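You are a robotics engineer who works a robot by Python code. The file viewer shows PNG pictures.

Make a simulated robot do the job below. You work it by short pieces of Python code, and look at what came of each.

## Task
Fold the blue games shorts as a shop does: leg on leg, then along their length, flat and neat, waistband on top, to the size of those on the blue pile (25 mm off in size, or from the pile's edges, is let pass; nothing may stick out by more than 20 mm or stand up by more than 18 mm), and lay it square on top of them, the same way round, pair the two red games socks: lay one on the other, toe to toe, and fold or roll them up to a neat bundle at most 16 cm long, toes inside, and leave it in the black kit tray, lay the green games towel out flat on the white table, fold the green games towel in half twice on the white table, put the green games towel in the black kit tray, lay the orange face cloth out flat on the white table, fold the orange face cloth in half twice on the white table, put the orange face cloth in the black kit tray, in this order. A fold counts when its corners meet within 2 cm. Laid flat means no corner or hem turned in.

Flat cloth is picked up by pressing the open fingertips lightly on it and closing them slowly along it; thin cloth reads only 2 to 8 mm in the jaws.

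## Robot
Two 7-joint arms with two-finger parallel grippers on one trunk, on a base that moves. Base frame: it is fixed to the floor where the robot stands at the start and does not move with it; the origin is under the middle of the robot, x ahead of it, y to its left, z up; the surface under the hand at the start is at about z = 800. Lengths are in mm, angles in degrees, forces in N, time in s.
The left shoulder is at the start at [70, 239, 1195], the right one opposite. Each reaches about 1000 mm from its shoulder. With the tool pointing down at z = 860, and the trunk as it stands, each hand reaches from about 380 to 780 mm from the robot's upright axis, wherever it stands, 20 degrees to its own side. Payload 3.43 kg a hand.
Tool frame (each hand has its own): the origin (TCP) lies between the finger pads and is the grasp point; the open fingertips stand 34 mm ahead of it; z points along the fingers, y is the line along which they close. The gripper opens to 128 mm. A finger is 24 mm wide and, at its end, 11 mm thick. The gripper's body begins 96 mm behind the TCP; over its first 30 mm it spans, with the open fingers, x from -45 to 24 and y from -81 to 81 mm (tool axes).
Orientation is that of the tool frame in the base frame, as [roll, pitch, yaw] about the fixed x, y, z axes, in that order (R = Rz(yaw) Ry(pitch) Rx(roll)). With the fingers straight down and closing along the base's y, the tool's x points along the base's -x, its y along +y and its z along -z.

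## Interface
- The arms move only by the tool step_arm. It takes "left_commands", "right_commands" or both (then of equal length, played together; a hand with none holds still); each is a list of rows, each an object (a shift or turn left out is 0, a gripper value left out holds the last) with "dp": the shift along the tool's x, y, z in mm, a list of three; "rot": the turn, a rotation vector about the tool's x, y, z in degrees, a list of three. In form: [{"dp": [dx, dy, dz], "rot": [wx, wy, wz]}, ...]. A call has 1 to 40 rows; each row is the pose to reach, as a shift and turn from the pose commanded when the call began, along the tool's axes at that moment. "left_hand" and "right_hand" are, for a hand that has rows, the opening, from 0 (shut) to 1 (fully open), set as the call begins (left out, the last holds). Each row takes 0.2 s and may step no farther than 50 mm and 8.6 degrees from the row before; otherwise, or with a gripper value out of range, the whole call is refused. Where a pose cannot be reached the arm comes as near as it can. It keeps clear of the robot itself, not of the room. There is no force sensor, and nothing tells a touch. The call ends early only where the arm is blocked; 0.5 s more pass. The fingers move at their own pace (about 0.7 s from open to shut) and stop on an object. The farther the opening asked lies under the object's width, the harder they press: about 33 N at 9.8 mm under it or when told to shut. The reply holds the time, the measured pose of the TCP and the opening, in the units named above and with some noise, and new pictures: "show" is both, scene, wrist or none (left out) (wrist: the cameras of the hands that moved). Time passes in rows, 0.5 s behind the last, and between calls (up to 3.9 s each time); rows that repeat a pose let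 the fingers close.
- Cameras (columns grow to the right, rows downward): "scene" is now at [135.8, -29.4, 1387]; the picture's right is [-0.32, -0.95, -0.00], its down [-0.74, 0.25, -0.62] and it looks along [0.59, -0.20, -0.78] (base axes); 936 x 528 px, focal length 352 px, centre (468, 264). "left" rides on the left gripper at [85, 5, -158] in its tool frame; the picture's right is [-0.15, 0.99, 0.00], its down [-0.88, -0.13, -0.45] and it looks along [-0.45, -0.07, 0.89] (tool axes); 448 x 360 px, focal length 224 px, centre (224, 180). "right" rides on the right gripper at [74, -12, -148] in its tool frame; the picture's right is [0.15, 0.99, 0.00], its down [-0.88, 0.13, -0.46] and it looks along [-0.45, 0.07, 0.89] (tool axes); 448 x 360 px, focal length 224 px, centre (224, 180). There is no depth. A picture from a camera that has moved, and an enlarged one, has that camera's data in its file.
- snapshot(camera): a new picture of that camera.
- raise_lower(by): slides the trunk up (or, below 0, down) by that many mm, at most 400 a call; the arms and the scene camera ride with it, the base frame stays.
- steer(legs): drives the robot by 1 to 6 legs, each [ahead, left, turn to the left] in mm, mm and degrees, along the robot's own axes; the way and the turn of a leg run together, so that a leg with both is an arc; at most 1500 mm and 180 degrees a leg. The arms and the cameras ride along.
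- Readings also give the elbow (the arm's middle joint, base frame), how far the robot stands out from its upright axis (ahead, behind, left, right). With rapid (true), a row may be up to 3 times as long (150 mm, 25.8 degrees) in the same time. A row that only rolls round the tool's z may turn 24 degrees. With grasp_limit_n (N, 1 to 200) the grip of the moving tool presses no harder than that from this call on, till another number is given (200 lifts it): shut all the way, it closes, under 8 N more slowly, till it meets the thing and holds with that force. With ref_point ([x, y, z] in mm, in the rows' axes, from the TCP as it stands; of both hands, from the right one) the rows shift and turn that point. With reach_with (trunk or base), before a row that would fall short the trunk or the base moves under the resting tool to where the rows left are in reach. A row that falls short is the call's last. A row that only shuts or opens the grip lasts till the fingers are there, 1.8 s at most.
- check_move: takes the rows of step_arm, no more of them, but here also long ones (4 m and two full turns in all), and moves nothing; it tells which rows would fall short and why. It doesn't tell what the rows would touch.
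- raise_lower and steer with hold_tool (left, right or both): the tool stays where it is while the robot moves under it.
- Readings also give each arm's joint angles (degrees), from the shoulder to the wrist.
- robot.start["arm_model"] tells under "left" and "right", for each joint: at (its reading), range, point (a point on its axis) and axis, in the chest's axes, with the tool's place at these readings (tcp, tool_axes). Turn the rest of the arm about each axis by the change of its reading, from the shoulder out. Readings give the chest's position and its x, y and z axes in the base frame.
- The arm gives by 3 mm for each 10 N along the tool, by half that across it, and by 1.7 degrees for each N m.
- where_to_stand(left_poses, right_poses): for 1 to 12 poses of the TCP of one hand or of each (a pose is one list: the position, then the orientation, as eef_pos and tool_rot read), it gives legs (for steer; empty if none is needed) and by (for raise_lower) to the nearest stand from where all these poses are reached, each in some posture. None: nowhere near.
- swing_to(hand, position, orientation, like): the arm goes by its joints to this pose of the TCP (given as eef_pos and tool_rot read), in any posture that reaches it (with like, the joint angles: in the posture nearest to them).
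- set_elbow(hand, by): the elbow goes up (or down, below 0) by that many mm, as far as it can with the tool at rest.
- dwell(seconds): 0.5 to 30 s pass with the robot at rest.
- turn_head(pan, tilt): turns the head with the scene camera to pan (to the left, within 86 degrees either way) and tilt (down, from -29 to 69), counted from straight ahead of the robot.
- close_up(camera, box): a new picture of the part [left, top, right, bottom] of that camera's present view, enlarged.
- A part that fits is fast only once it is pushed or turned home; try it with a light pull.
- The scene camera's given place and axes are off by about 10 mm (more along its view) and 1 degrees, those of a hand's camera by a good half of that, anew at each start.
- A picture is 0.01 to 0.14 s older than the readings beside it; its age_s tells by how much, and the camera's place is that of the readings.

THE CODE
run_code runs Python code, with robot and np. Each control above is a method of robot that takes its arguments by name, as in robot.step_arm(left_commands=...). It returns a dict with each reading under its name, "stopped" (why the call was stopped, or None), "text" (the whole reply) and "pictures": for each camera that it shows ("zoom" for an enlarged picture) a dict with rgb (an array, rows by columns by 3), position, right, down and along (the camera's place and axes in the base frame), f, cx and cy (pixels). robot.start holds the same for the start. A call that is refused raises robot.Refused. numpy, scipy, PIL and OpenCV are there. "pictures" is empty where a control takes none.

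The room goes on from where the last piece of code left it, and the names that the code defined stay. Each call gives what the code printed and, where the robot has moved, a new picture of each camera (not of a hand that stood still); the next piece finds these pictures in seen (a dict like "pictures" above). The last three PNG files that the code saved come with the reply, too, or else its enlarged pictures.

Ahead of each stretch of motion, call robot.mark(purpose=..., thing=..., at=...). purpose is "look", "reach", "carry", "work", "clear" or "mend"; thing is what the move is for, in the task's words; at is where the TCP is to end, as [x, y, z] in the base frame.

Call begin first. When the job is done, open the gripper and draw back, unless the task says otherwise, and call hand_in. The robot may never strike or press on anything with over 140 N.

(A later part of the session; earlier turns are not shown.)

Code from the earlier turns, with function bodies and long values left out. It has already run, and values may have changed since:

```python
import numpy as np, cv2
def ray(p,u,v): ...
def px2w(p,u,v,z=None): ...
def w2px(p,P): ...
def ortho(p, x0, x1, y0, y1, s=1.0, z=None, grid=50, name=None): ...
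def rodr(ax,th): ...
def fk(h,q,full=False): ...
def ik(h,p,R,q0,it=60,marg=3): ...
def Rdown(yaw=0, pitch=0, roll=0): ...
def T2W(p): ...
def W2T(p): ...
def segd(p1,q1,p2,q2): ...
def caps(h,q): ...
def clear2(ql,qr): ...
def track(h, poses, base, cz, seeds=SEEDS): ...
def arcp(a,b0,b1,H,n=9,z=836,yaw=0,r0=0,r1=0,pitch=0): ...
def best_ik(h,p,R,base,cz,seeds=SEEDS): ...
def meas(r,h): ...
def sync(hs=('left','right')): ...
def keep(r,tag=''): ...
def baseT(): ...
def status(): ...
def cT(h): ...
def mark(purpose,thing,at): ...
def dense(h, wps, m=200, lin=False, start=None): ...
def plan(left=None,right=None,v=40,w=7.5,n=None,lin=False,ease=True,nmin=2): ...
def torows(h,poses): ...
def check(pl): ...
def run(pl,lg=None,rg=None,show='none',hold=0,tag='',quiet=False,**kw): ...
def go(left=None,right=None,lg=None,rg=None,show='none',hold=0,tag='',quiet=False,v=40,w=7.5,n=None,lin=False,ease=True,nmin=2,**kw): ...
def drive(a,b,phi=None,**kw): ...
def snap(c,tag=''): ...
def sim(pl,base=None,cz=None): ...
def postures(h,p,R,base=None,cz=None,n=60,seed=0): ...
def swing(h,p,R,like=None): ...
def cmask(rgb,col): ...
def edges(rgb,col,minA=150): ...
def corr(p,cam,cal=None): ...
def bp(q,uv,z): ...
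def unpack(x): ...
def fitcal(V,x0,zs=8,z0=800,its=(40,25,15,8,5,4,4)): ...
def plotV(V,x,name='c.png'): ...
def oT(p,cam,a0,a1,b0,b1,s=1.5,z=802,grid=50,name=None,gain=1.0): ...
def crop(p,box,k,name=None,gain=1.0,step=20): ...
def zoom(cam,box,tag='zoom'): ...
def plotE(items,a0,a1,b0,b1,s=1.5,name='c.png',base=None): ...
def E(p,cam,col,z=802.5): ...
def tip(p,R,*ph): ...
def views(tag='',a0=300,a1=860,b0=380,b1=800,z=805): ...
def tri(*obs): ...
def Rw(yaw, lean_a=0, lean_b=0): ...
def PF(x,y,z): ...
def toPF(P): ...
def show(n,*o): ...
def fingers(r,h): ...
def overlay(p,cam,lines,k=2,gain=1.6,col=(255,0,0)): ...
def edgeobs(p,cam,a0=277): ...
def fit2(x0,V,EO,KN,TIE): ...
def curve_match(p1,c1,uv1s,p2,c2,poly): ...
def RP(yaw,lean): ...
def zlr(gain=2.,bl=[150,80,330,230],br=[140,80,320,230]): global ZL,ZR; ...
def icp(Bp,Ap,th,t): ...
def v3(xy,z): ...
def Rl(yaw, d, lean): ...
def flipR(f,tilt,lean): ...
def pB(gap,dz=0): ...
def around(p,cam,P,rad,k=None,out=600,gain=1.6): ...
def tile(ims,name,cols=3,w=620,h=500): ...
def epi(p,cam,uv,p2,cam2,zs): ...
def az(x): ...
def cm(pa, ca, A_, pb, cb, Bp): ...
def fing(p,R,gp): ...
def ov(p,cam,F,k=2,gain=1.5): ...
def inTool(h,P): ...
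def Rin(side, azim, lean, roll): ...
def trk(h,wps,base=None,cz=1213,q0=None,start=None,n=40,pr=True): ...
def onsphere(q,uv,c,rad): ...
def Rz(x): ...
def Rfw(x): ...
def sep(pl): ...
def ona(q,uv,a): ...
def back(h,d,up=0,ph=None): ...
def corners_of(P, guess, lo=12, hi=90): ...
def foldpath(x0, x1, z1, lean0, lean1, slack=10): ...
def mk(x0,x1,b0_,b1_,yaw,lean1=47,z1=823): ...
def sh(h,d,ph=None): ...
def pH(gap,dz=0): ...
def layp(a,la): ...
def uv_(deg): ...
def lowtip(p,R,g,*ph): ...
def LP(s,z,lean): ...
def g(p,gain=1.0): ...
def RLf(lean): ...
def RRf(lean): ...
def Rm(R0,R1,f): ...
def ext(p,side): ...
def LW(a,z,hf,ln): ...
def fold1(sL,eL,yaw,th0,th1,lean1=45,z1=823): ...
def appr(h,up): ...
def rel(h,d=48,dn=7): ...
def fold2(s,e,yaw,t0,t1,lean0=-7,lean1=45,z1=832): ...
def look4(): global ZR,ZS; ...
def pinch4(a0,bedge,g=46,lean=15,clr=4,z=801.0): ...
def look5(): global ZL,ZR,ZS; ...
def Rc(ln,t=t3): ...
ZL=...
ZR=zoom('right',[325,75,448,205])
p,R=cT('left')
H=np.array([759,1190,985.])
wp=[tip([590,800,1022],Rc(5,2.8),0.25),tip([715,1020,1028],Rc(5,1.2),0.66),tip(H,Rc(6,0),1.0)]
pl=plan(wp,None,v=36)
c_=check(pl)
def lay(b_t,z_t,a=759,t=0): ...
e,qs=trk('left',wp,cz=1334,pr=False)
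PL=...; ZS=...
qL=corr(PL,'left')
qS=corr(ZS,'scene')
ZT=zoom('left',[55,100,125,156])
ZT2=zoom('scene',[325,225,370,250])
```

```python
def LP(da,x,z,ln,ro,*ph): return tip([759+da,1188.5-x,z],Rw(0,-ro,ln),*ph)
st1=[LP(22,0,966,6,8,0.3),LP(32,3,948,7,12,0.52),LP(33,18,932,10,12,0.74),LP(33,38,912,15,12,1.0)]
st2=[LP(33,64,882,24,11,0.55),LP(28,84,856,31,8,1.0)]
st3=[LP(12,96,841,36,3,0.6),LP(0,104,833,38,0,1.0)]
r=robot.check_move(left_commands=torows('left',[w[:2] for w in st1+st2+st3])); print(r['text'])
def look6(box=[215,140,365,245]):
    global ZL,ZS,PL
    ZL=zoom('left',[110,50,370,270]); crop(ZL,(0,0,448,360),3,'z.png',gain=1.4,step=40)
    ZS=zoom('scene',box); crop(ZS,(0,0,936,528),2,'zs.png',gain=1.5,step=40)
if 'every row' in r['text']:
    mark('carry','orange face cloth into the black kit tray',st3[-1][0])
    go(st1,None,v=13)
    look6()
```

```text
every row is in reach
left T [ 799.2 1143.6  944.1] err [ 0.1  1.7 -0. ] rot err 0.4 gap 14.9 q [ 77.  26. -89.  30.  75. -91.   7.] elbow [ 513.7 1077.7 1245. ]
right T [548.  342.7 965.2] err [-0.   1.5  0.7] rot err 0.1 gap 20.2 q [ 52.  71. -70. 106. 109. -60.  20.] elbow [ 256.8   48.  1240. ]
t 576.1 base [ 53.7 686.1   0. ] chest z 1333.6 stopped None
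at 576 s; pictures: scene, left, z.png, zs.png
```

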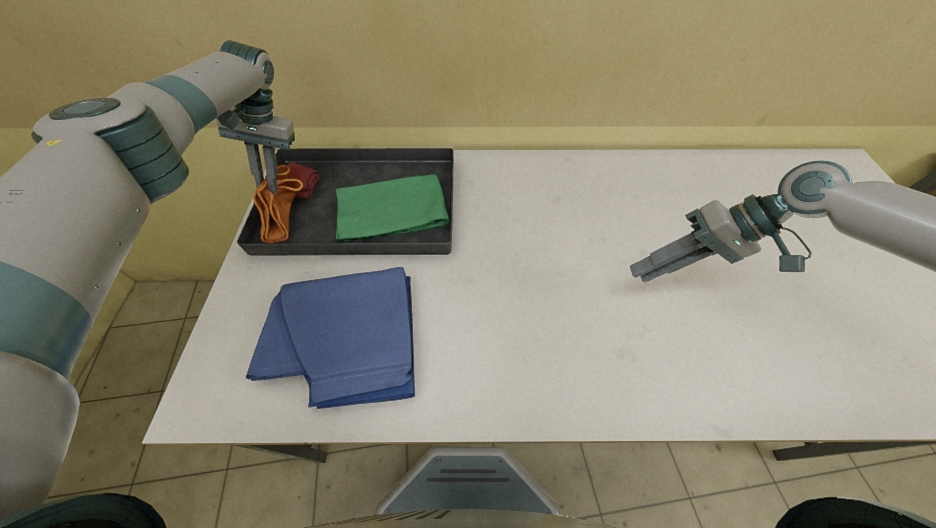

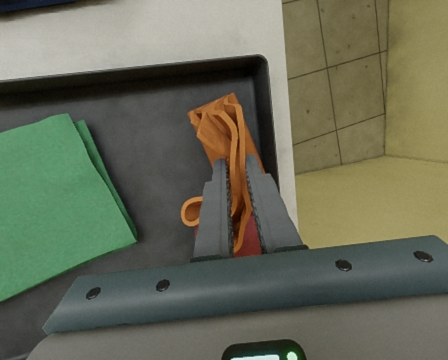

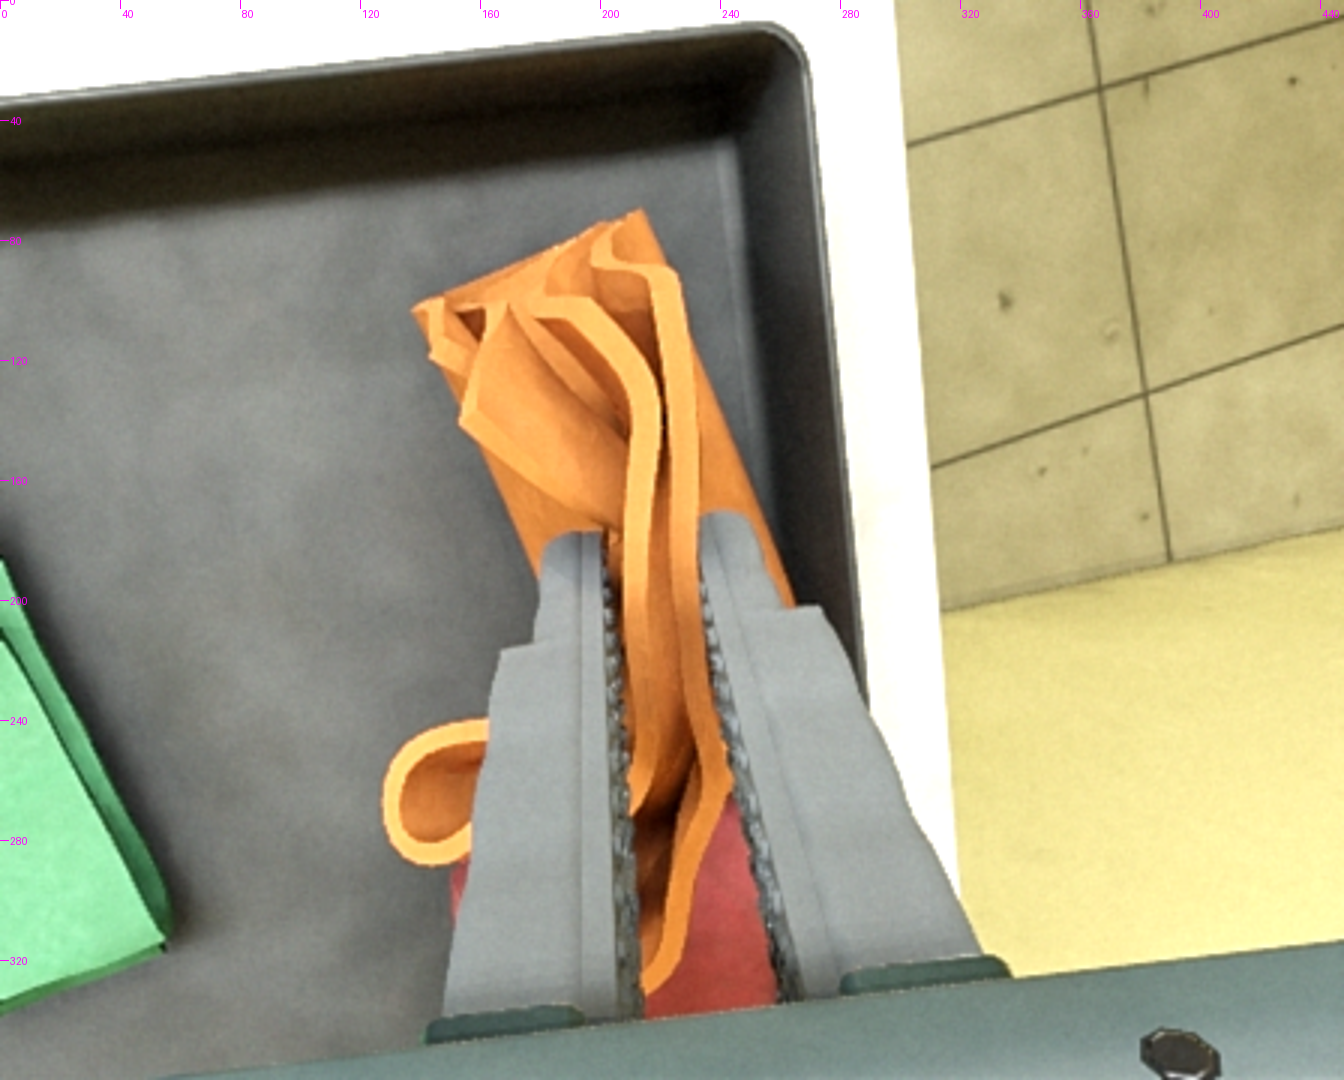

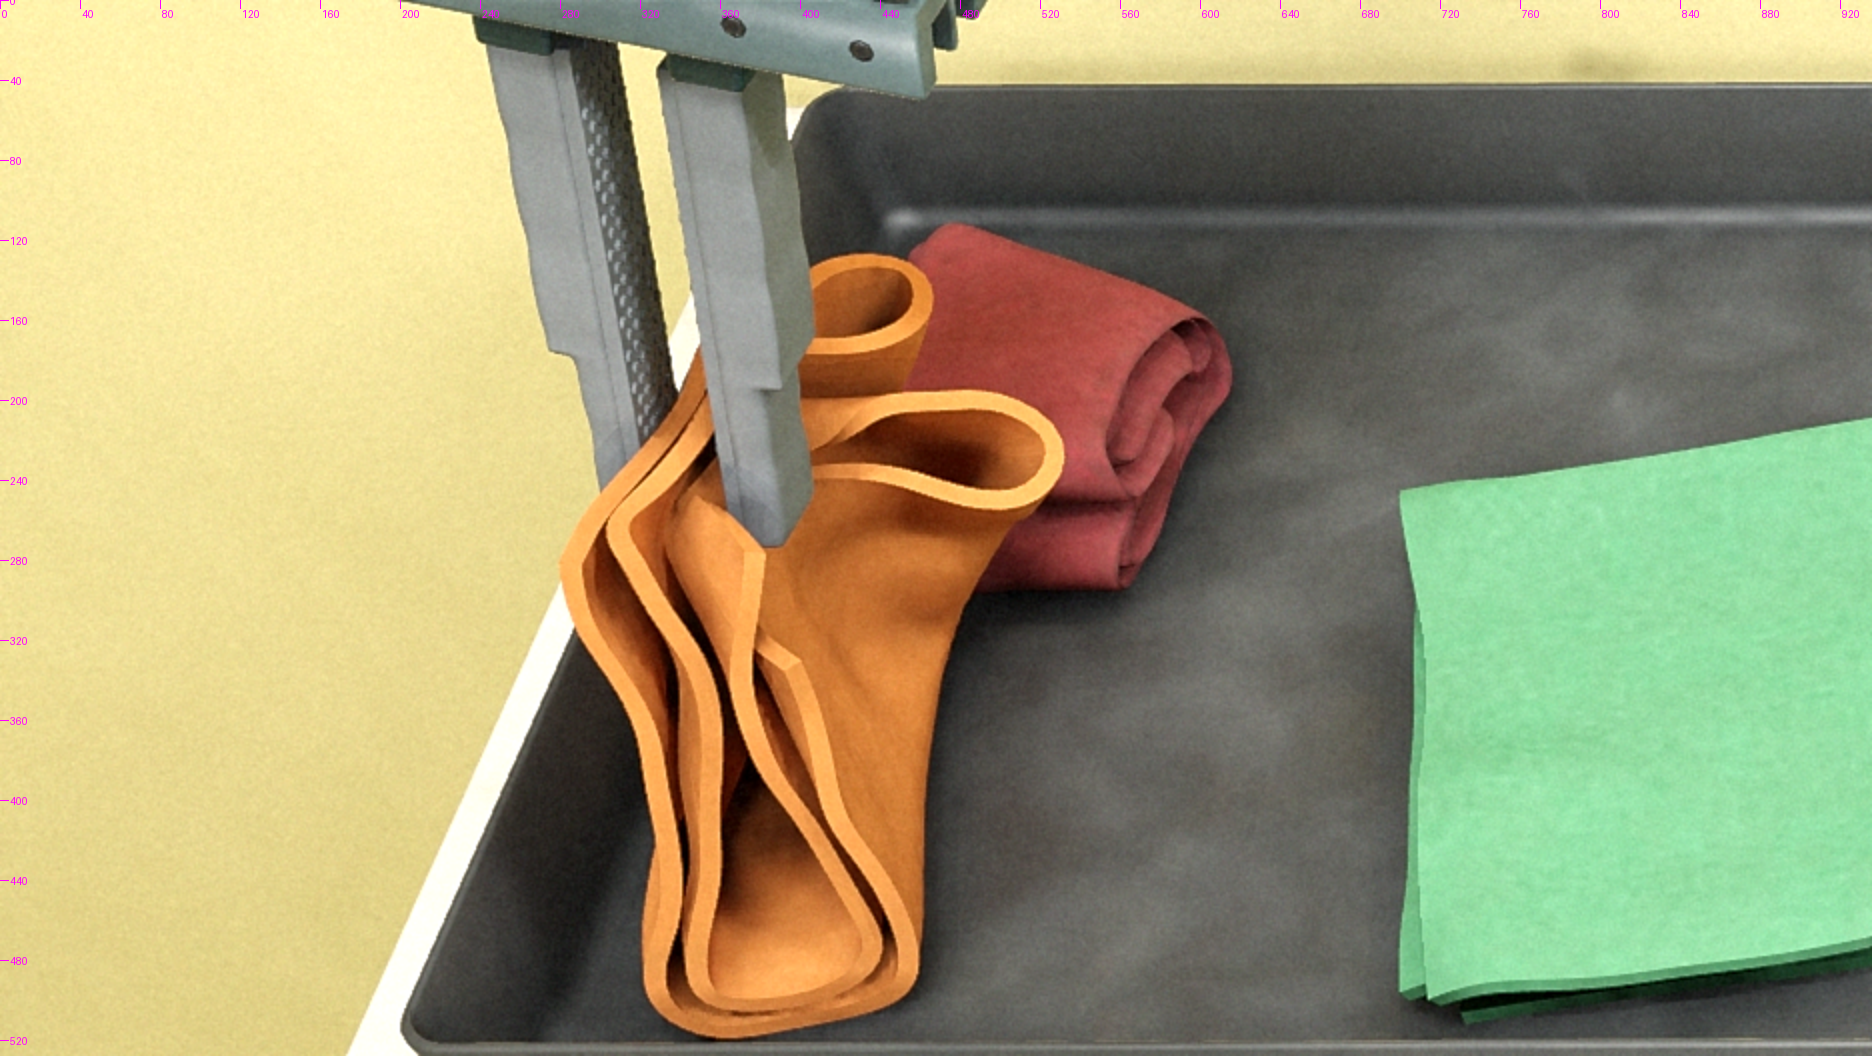

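```python
print('hinge near +b',tri((ZL,'left',(213,71)),(ZS,'scene',(335,507))))
print('hinge near -b',tri((ZL,'left',(139,103)),(ZS,'scene',(455,492))))
print('L1 corner',tri((ZL,'left',(144,117)),(ZS,'scene',(394,330))))
print('L2 corner',tri((ZL,'left',(155,139)),(ZS,'scene',(377,275))))
print('L3 corner',tri((ZL,'left',(195,103)),(ZS,'scene',(310,262))))
print('L4 corner',tri((ZL,'left',(221,92)),(ZS,'scene',(286,283))))
print('L12 loop',tri((ZL,'left',(131,272)),(ZS,'scene',(527,232))))
print('L34 loop',tri((ZL,'left',(208,333)),(ZS,'scene',(455,134))))
qL=corr(ZL,'left')
for uv in((213,71),(235,128),(265,202)): print(uv,bp(qL,uv,815).round())
```

```text
hinge near +b (array([ 716.3, 1185.1,  817.5]), np.float64(1.6444005112171578))
hinge near -b (array([ 730. , 1128.1,  813.7]), np.float64(2.277077001891383))
L1 corner (array([ 744.3, 1119.3,  912.9]), np.float64(0.2711611850783469))
L2 corner (array([ 755.5, 1120.1,  936. ]), np.float64(0.1243488124582841))
L3 corner (array([ 743.2, 1136.2,  956.1]), np.float64(0.5194058638656124))
L4 corner (array([ 739.9, 1150.3,  946.8]), np.float64(0.7600497724195209))
L12 loop (array([ 837.7, 1096.3,  882.1]), np.float64(0.027926840747722857))
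L34 loop (array([ 881.7, 1135.4,  904.3]), np.float64(1.0059938031527478))
(213, 71) [ 715. 1187.  815.]
(235, 128) [ 761. 1200.  815.]
(265, 202) [ 828. 1219.  815.]
at 576 s; pictures: none, as the robot has not moved
```

```python
a1=[LP(27,28,930,12,9,0.35),LP(10,9,947,7,3,0.75),LP(0,0,944,6,0,1.0)]
a2=[LP(0,2,931,7,0,0.25),LP(1,16,919,11,0,0.47),LP(9,38,901,17,3,0.73),LP(22,60,880,24,7,1.0)]
p1=plan(a1,None,v=16)['left']
f=dense('left',a2,start=a1[-1][:2]); n=10; t=np.arange(1,n+1)/n; t=0.5*(t*t*(3-2*t))+0.5*t
P,R=f(t); pl={'left':p1+list(zip(P,R))}
c_=check(pl); print(len(pl['left']))
if 'every row' in c_['text']:
    mark('mend','orange face cloth, set its hinge square in the tray',a2[-1][0])
    run(pl)
    look6()
```

```text
every row is in reach
18
left T [ 785.1 1115.4  910.2] err [-0.1  0.6 -0.6] rot err 0.3 gap 10.0 q [ 74.  30. -93.  50.  67. -88.  26.] elbow [ 496.6 1106.2 1228. ]
right T [548.2 342.6 965. ] err [0.1 1.4 0.5] rot err 0.1 gap 20.2 q [ 52.  71. -70. 106. 109. -60.  20.] elbow [ 256.8   48.  1240. ]
t 581.5 base [ 53.7 686.1   0. ] chest z 1333.9 stopped None
at 582 s; pictures: scene, left, z.png, zs.png
```

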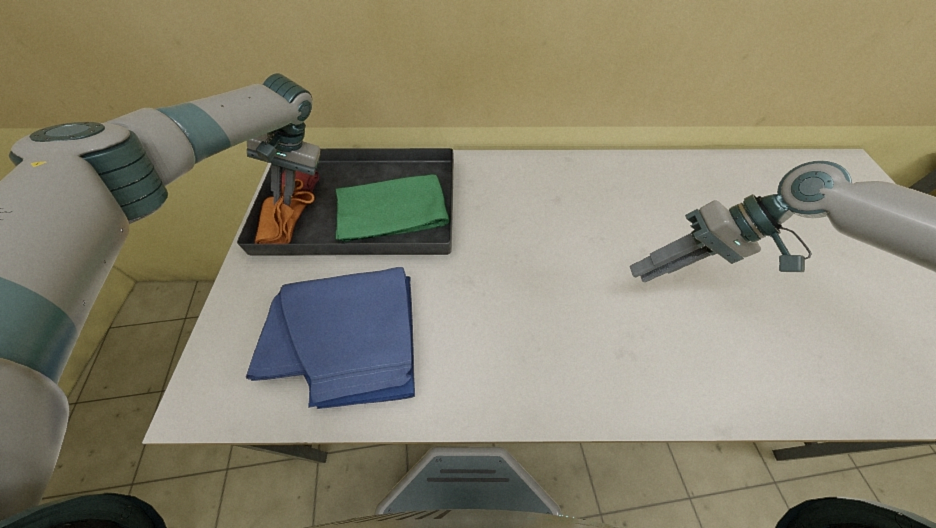

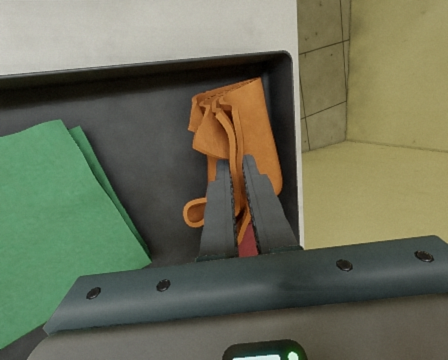

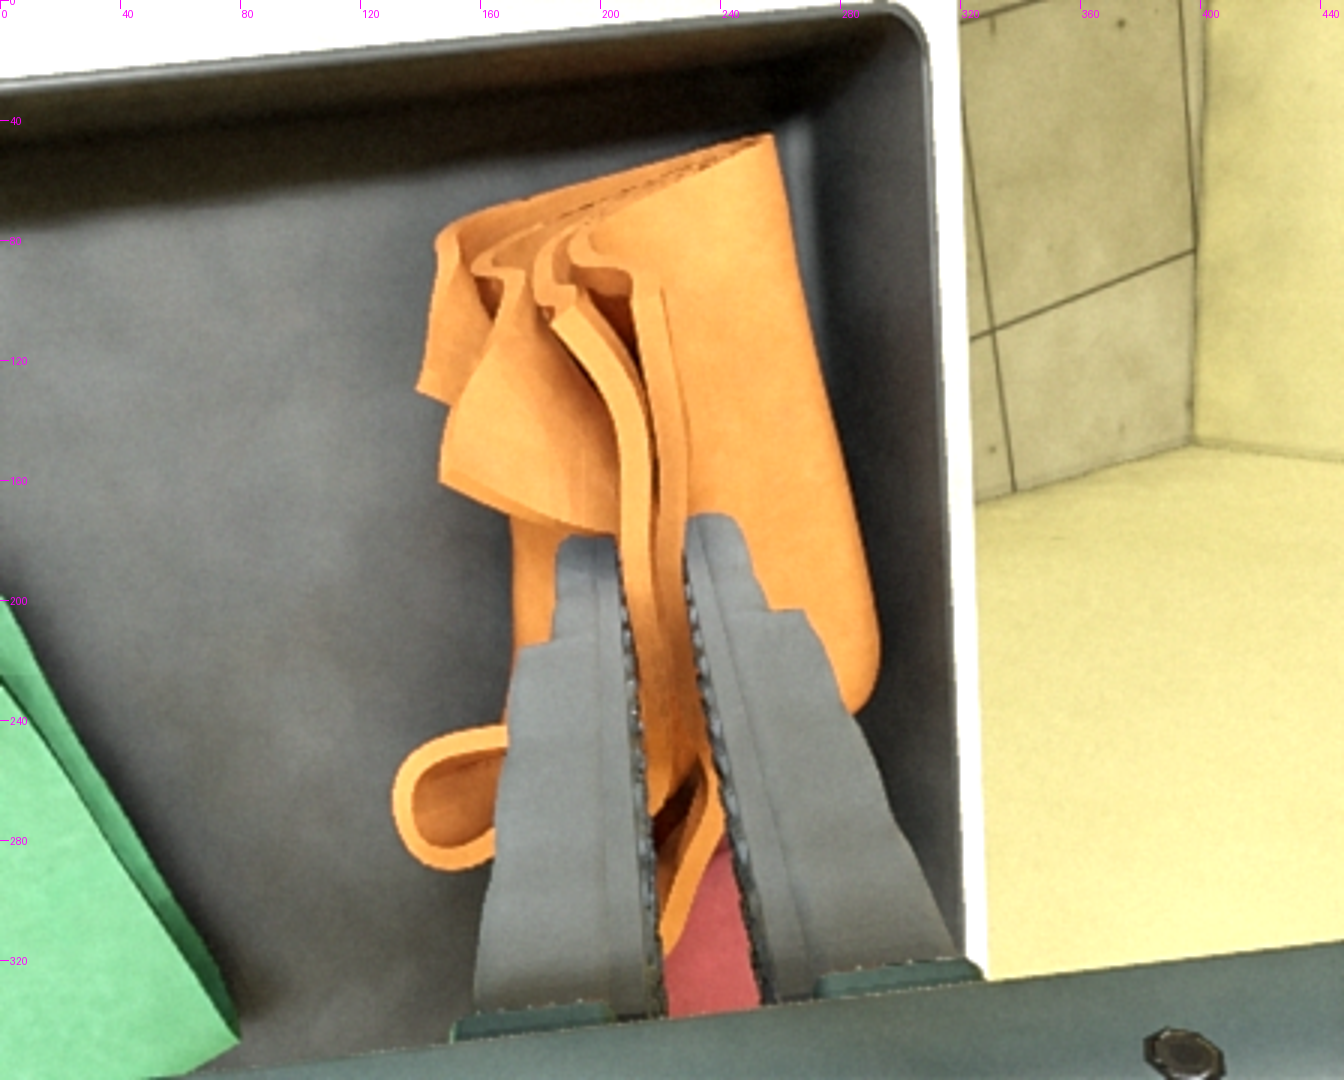

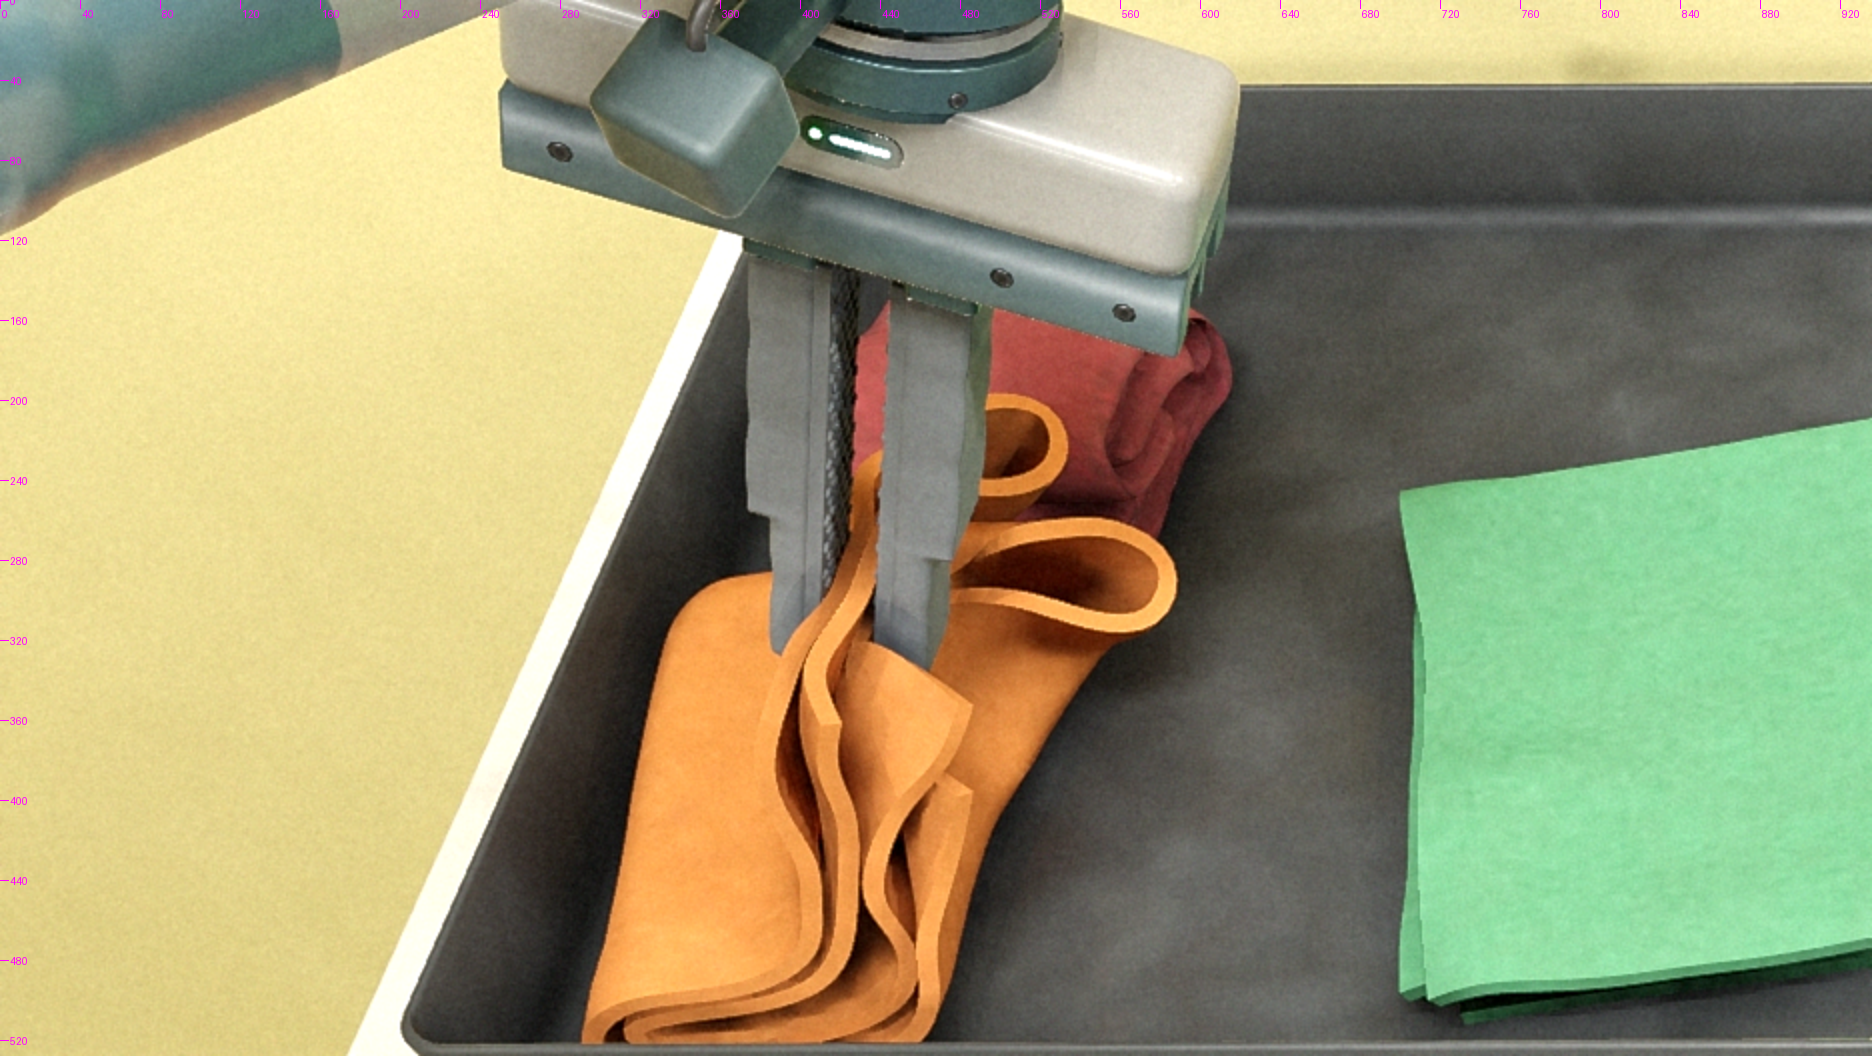

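```python
print('L1 corner',tri((ZL,'left',(140,129)),(ZS,'scene',(480,393))))
print('L2 corner',tri((ZL,'left',(148,158)),(ZS,'scene',(482,351))))
print('L3 corner',tri((ZL,'left',(187,103)),(ZS,'scene',(414,360))))
print('L4 corner',tri((ZL,'left',(216,95)),(ZS,'scene',(385,362))))
print('L12 loop',tri((ZL,'left',(134,272)),(ZS,'scene',(584,292))))
print('hinge near',tri((ZL,'left',(257,45)),(ZS,'scene',(293,512))))
print('hinge far',tri((ZL,'left',(292,222)),(ZS,'scene',(340,305))))
qL=corr(ZL,'left')
for uv in((257,45),(275,130),(293,215),(285,238)): print(uv,bp(qL,uv,818).round())
for uv in((147,77),(171,175),(171,220)): print(uv,bp(qL,uv,815).round())
```

```text
L1 corner (array([ 737.6, 1093.1,  878.2]), np.float64(0.34967855023685535))
L2 corner (array([ 750.1, 1090.1,  892.8]), np.float64(0.24545163659680275))
L3 corner (array([ 727.7, 1106.3,  911.8]), np.float64(0.15926326621676554))
L4 corner (array([ 726.6, 1119.5,  911.7]), np.float64(0.6534024433308107))
L12 loop (array([ 826. , 1077.2,  851.7]), np.float64(1.024539147633138))
hinge near (array([ 703.1, 1192.2,  832.1]), np.float64(0.22473935419814514))
hinge far (array([ 834.8, 1210.5,  833.7]), np.float64(0.3060113320629661))
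(257, 45) [ 702. 1201.  818.]
(275, 130) [ 763. 1211.  818.]
(293, 215) [ 837. 1223.  818.]
(285, 238) [ 855. 1213.  818.]
(147, 77) [ 713. 1119.  815.]
(171, 175) [ 779. 1124.  815.]
(171, 220) [ 812. 1118.  815.]
at 582 s; pictures: none, as the robot has not moved
```

```python
b1=[LP(22,64,885,25,6,0.4),LP(21,76,882,30,3,1.0)]
pl=plan(b1,None,n=5,ease=False); c_=check(pl)
if 'every row' in c_['text']:
    mark('carry','orange face cloth, lay it out in the tray',b1[-1][0])
    run(pl,lg=28)
    look6([235,160,365,250])
```

```text
every row is in reach
left T [ 782.1 1096.3  911. ] err [ 0.3  0.8 -0.4] rot err 0.3 gap 28.1 q [ 75.  30. -98.  58.  63. -89.  35.] elbow [ 497.1 1107.5 1232. ]
right T [548.2 342.4 965. ] err [0.1 1.2 0.5] rot err 0.1 gap 20.2 q [ 52.  71. -70. 106. 109. -60.  20.] elbow [ 256.8   48.  1240. ]
t 583.0 base [ 53.7 686.1   0. ] chest z 1334.1 stopped None
at 583 s; pictures: scene, left, z.png, zs.png
```

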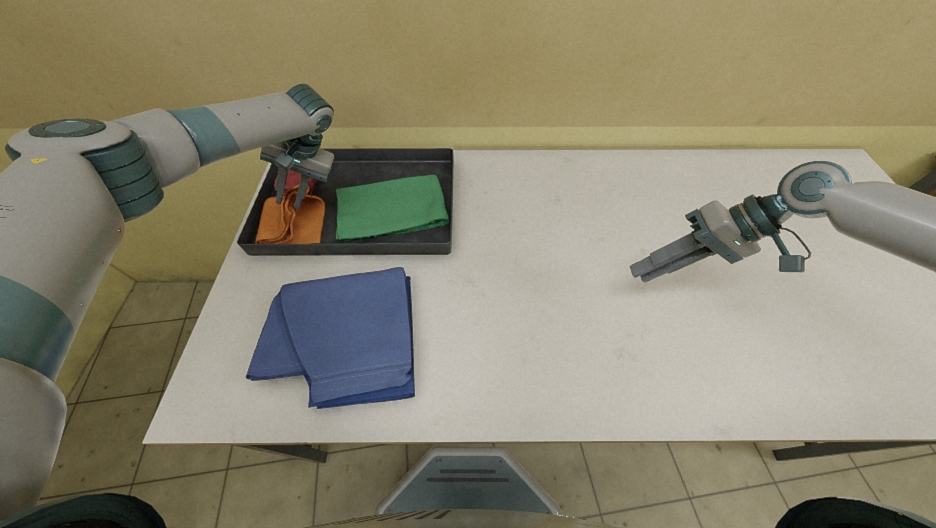

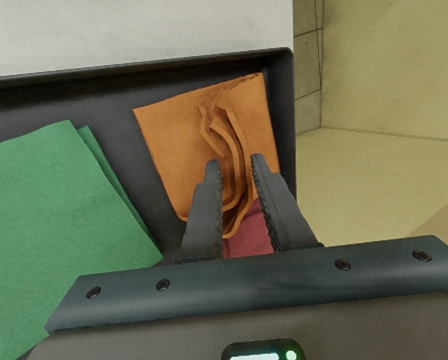

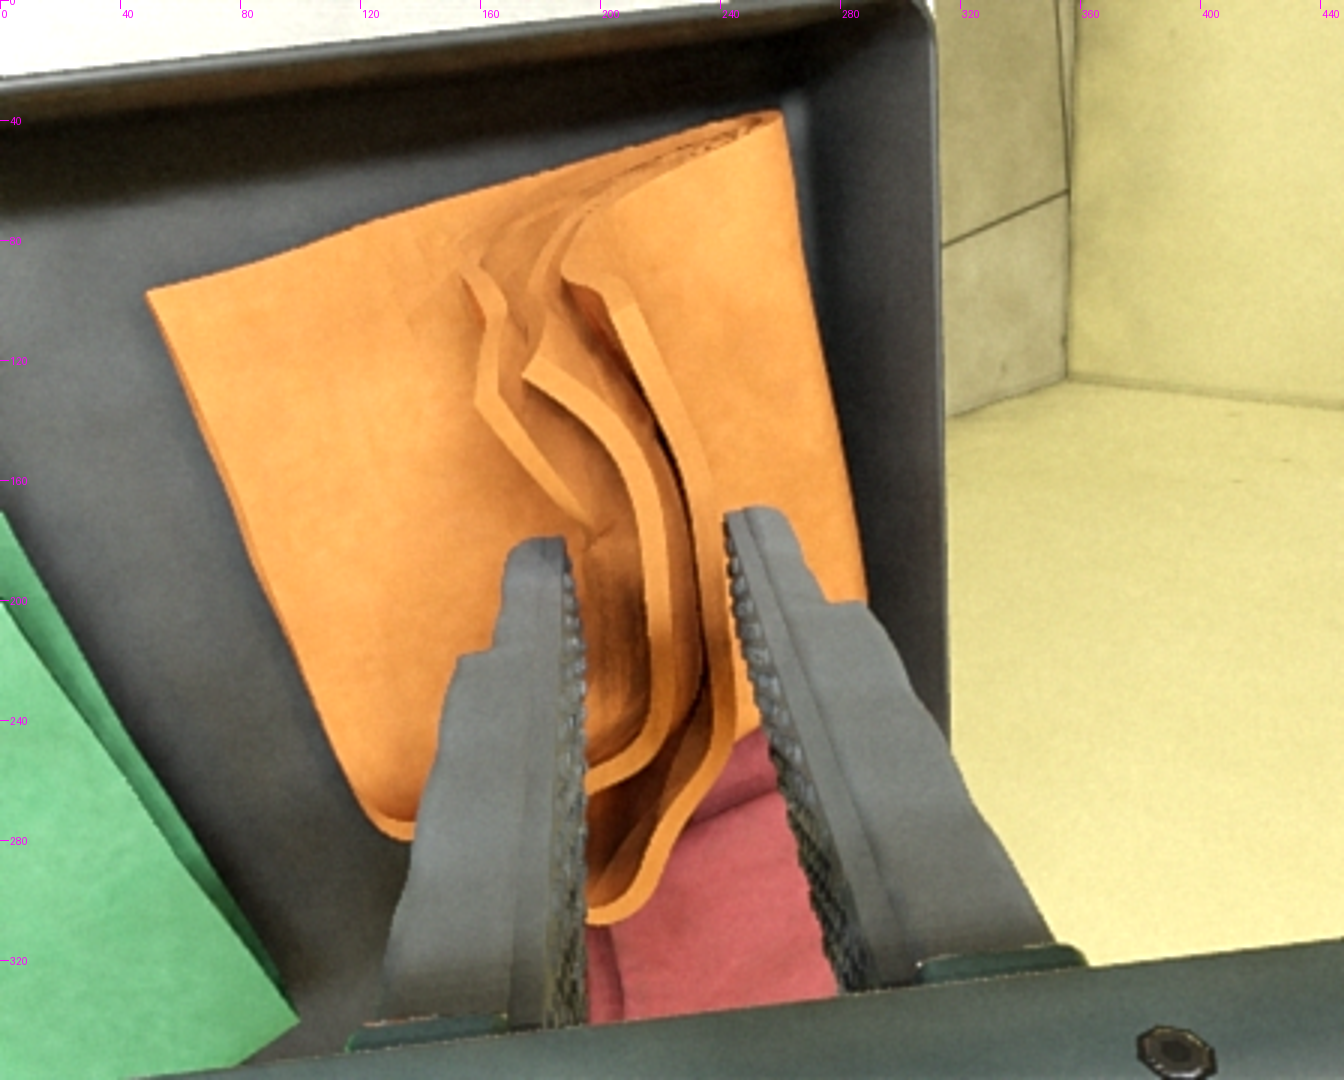

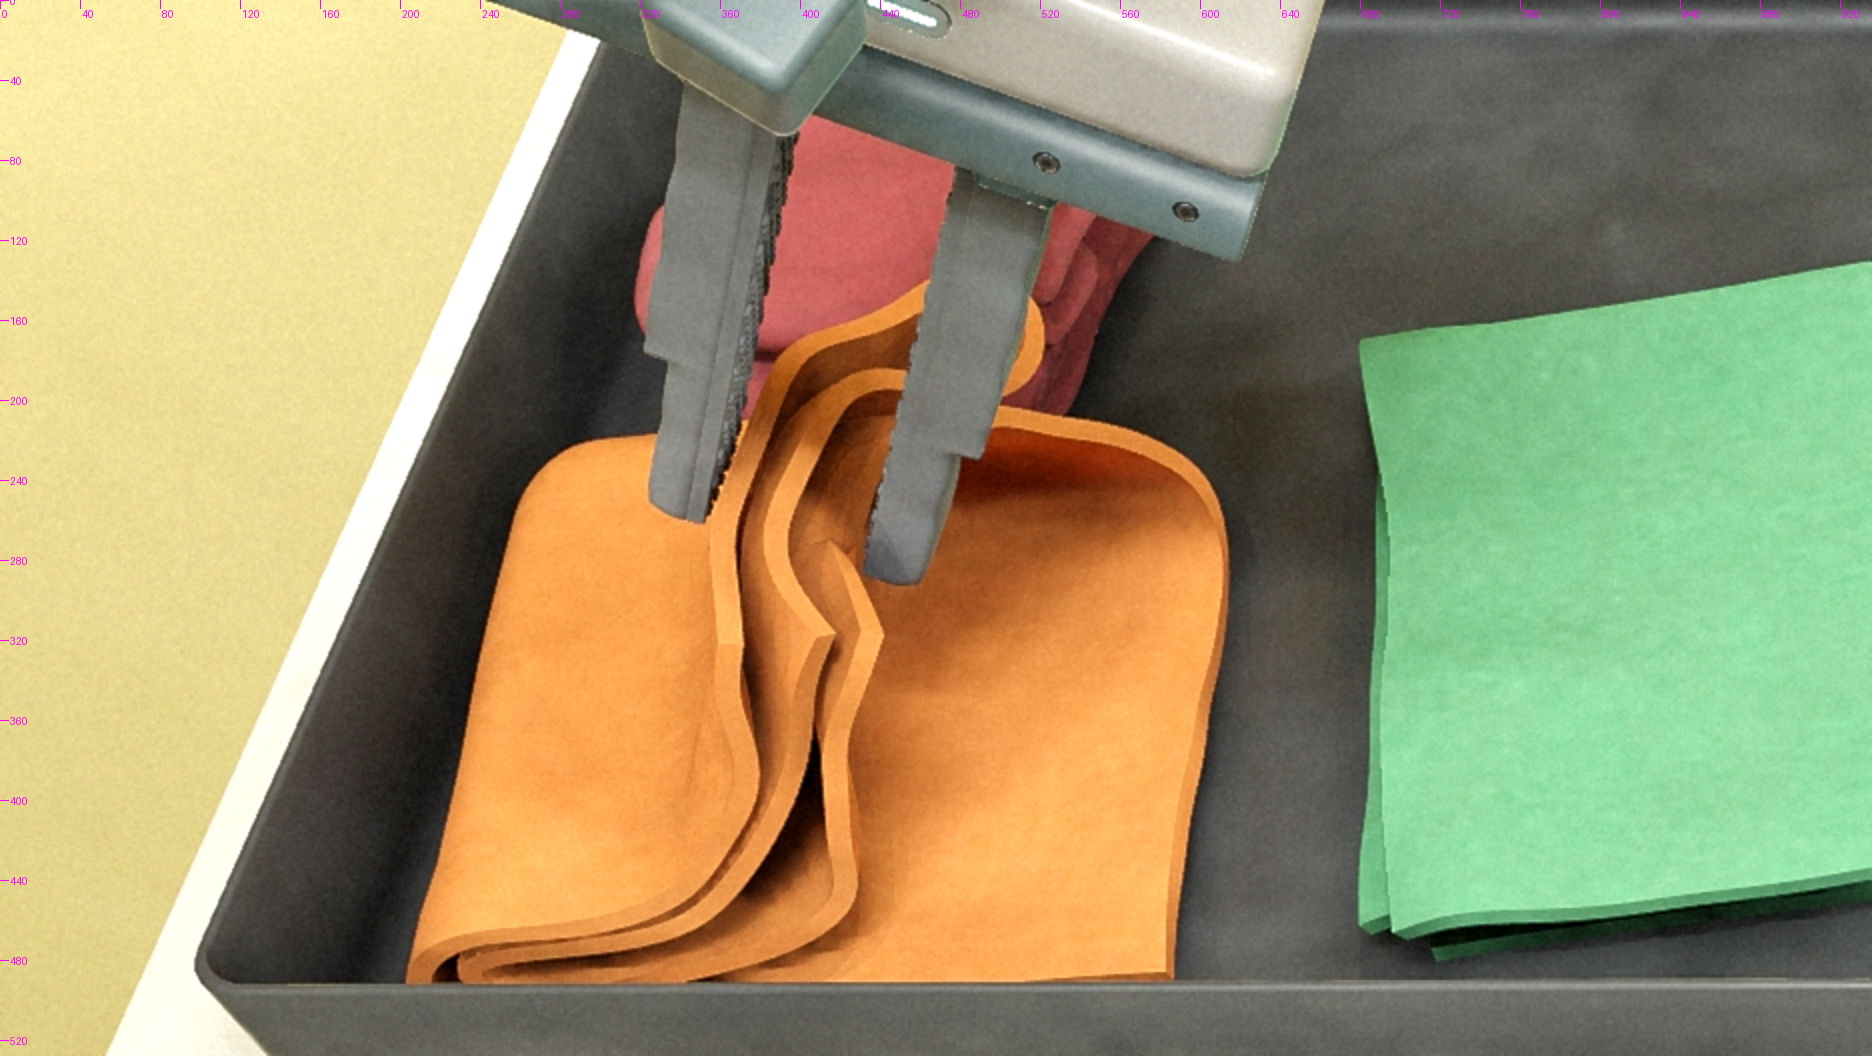

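```python
ZLa=zoom('left',[190,120,270,215]); A=crop(ZLa,(0,0,448,360),3,'z.png',gain=1.4,step=40)
ZSa=zoom('scene',[270,183,325,222]); crop(ZSa,(0,0,936,528),2,'zs.png',gain=1.5,step=40)
print('L1 corner',tri((ZL,'left',(50,97)),(ZS,'scene',(585,487))))
print('L2 corner',tri((ZL,'left',(162,134)),(ZS,'scene',(436,316))))
print('L3 corner',tri((ZL,'left',(178,121)),(ZS,'scene',(413,317))))
print('L4 corner',tri((ZL,'left',(208,102)),(ZS,'scene',(365,321))))
print('snag',tri((ZL,'left',(198,177)),(ZS,'scene',(416,271))))
print('L34 loop',tri((ZL,'left',(196,305)),(ZS,'scene',(505,150))))
print('L12 loop',tri((ZL,'left',(128,277)),(ZS,'scene',(590,228))))
p,R=cT('left'); print(p+34*R[:,2]+14*R[:,1],p+34*R[:,2]-14*R[:,1])
```

```text
L1 corner (array([ 717.8, 1050.4,  807.5]), np.float64(1.1447202101603071))
L2 corner (array([ 737.1, 1081.9,  893.8]), np.float64(0.04604901690230571))
L3 corner (array([ 732.3, 1088. ,  898.7]), np.float64(0.5322019853668774))
L4 corner (array([ 726.4, 1102.6,  903. ]), np.float64(0.098081485215679))
snag (array([ 763. , 1098. ,  891.2]), np.float64(0.09105896425918465))
L34 loop (array([ 856.6, 1095.2,  866.7]), np.float64(0.4562660081311637))
L12 loop (array([ 831.1, 1060.9,  844.4]), np.float64(0.4415007925175549))
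[ 780.  1124.6  889. ] [ 780.  1100.4  875. ]
at 583 s; pictures: z.png, zs.png
```

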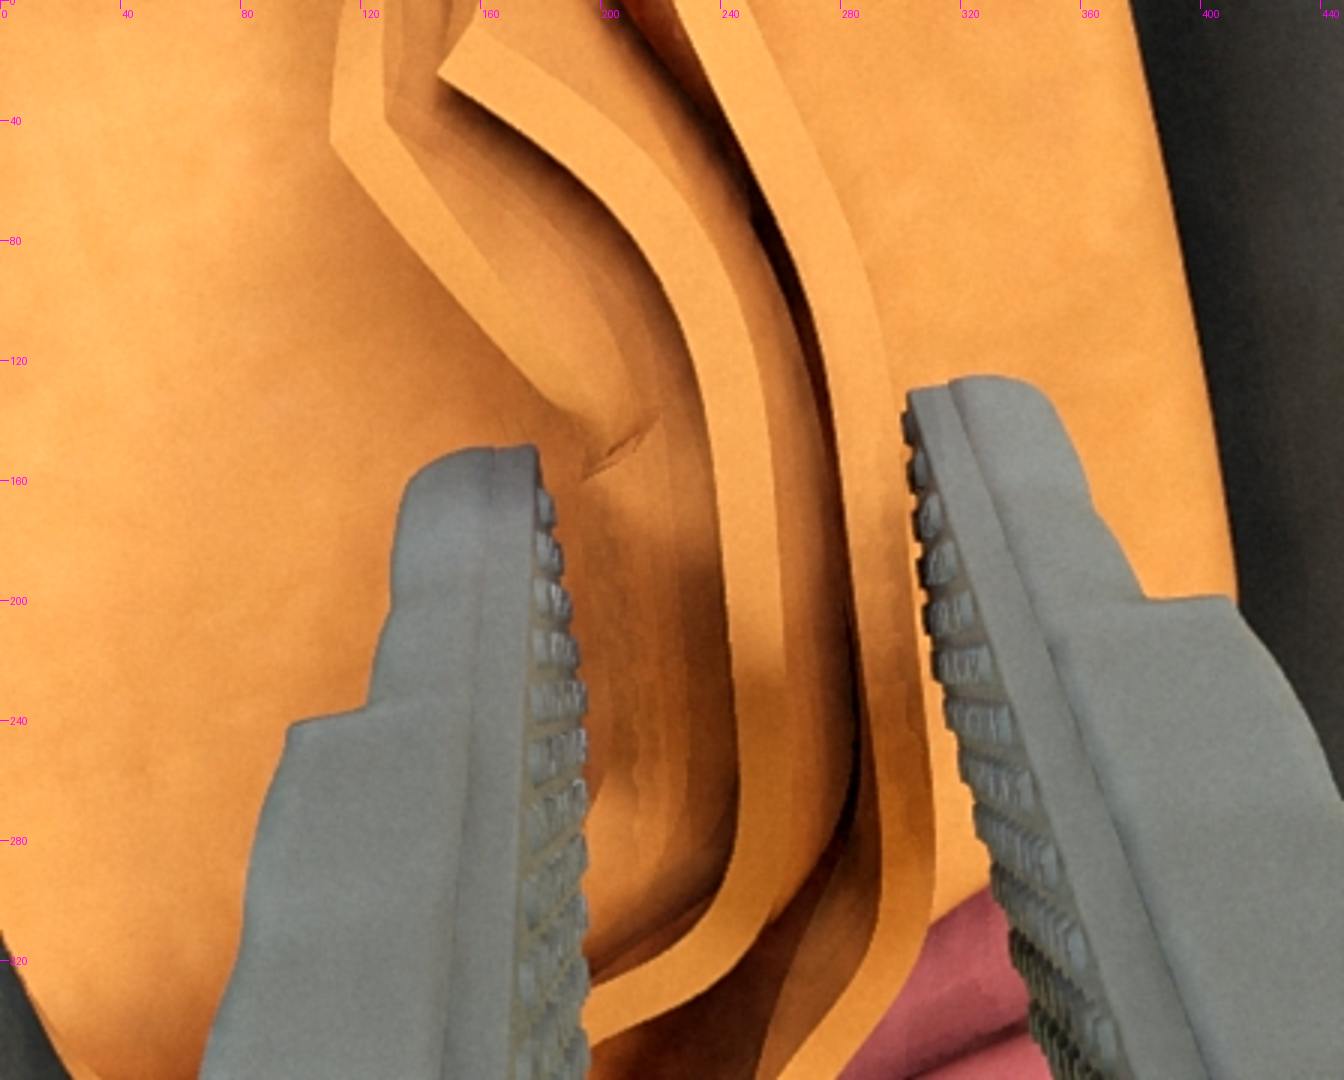

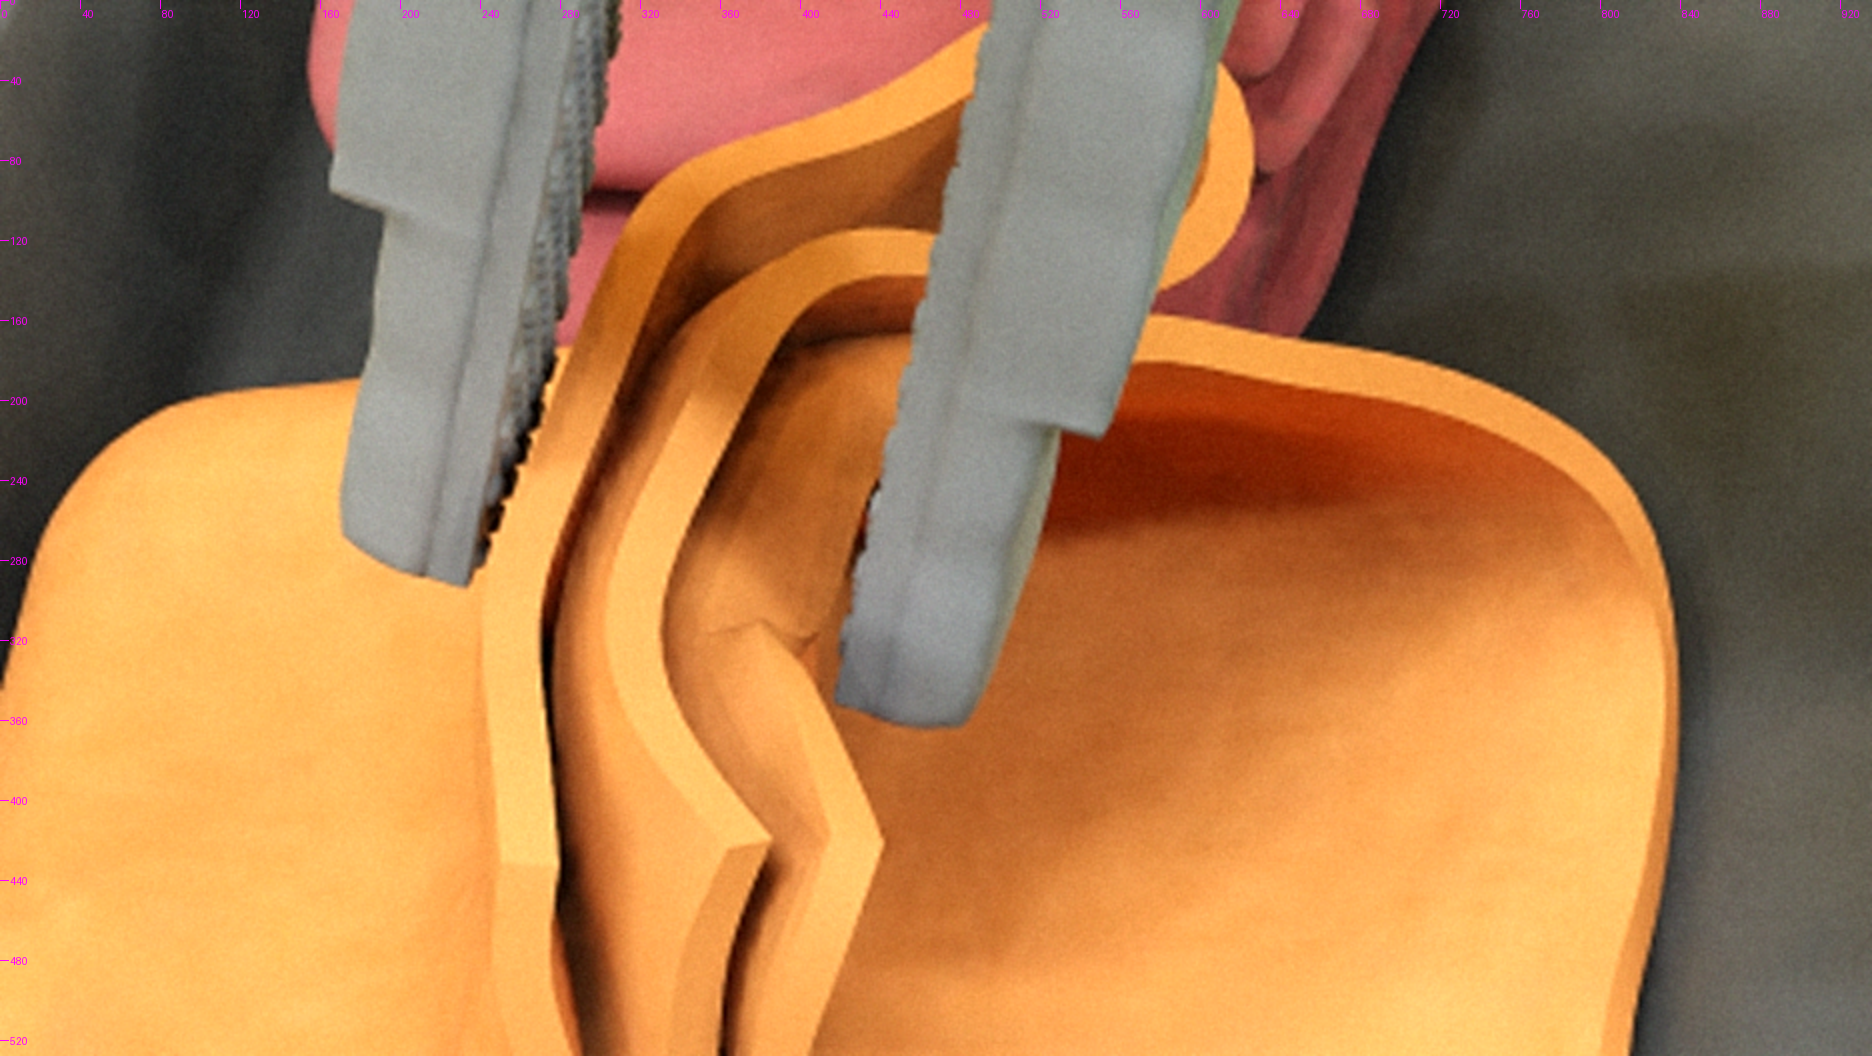

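```python
def IP(a,b,z,ln,ro,g,*ph): return lowtip([a,b,z],Rw(0,-ro,ln),g,*ph)
c1=[IP(780,1120,892,28,2.5,44,0.25),IP(779,1105,893,26,2,50,0.5),IP(777,1083,892,24,1,50,0.77),IP(775,1060,895,23,0,50,1.0)]
pl=plan(c1,None,n=8,ease=False); c_=check(pl)
if 'every row' in c_['text']:
    mark('clear','orange face cloth',c1[-1][0])
    run(pl,lg=50)
    look6([235,160,365,250])
```

```text
every row is in reach
left T [ 774.9 1024.4  916.3] err [-0.1  0.7 -0.2] rot err 0.3 gap 50.0 q [ 75.  30. -93.  67.  64. -89.  41.] elbow [ 496.3 1109.3 1230. ]
right T [548.  342.4 965.1] err [0.  1.2 0.6] rot err 0.1 gap 20.2 q [ 52.  71. -70. 106. 109. -60.  20.] elbow [ 256.8   48.  1240. ]
t 585.0 base [ 53.7 686.1   0. ] chest z 1334.1 stopped None
at 585 s; pictures: scene, left, z.png, zs.png
```

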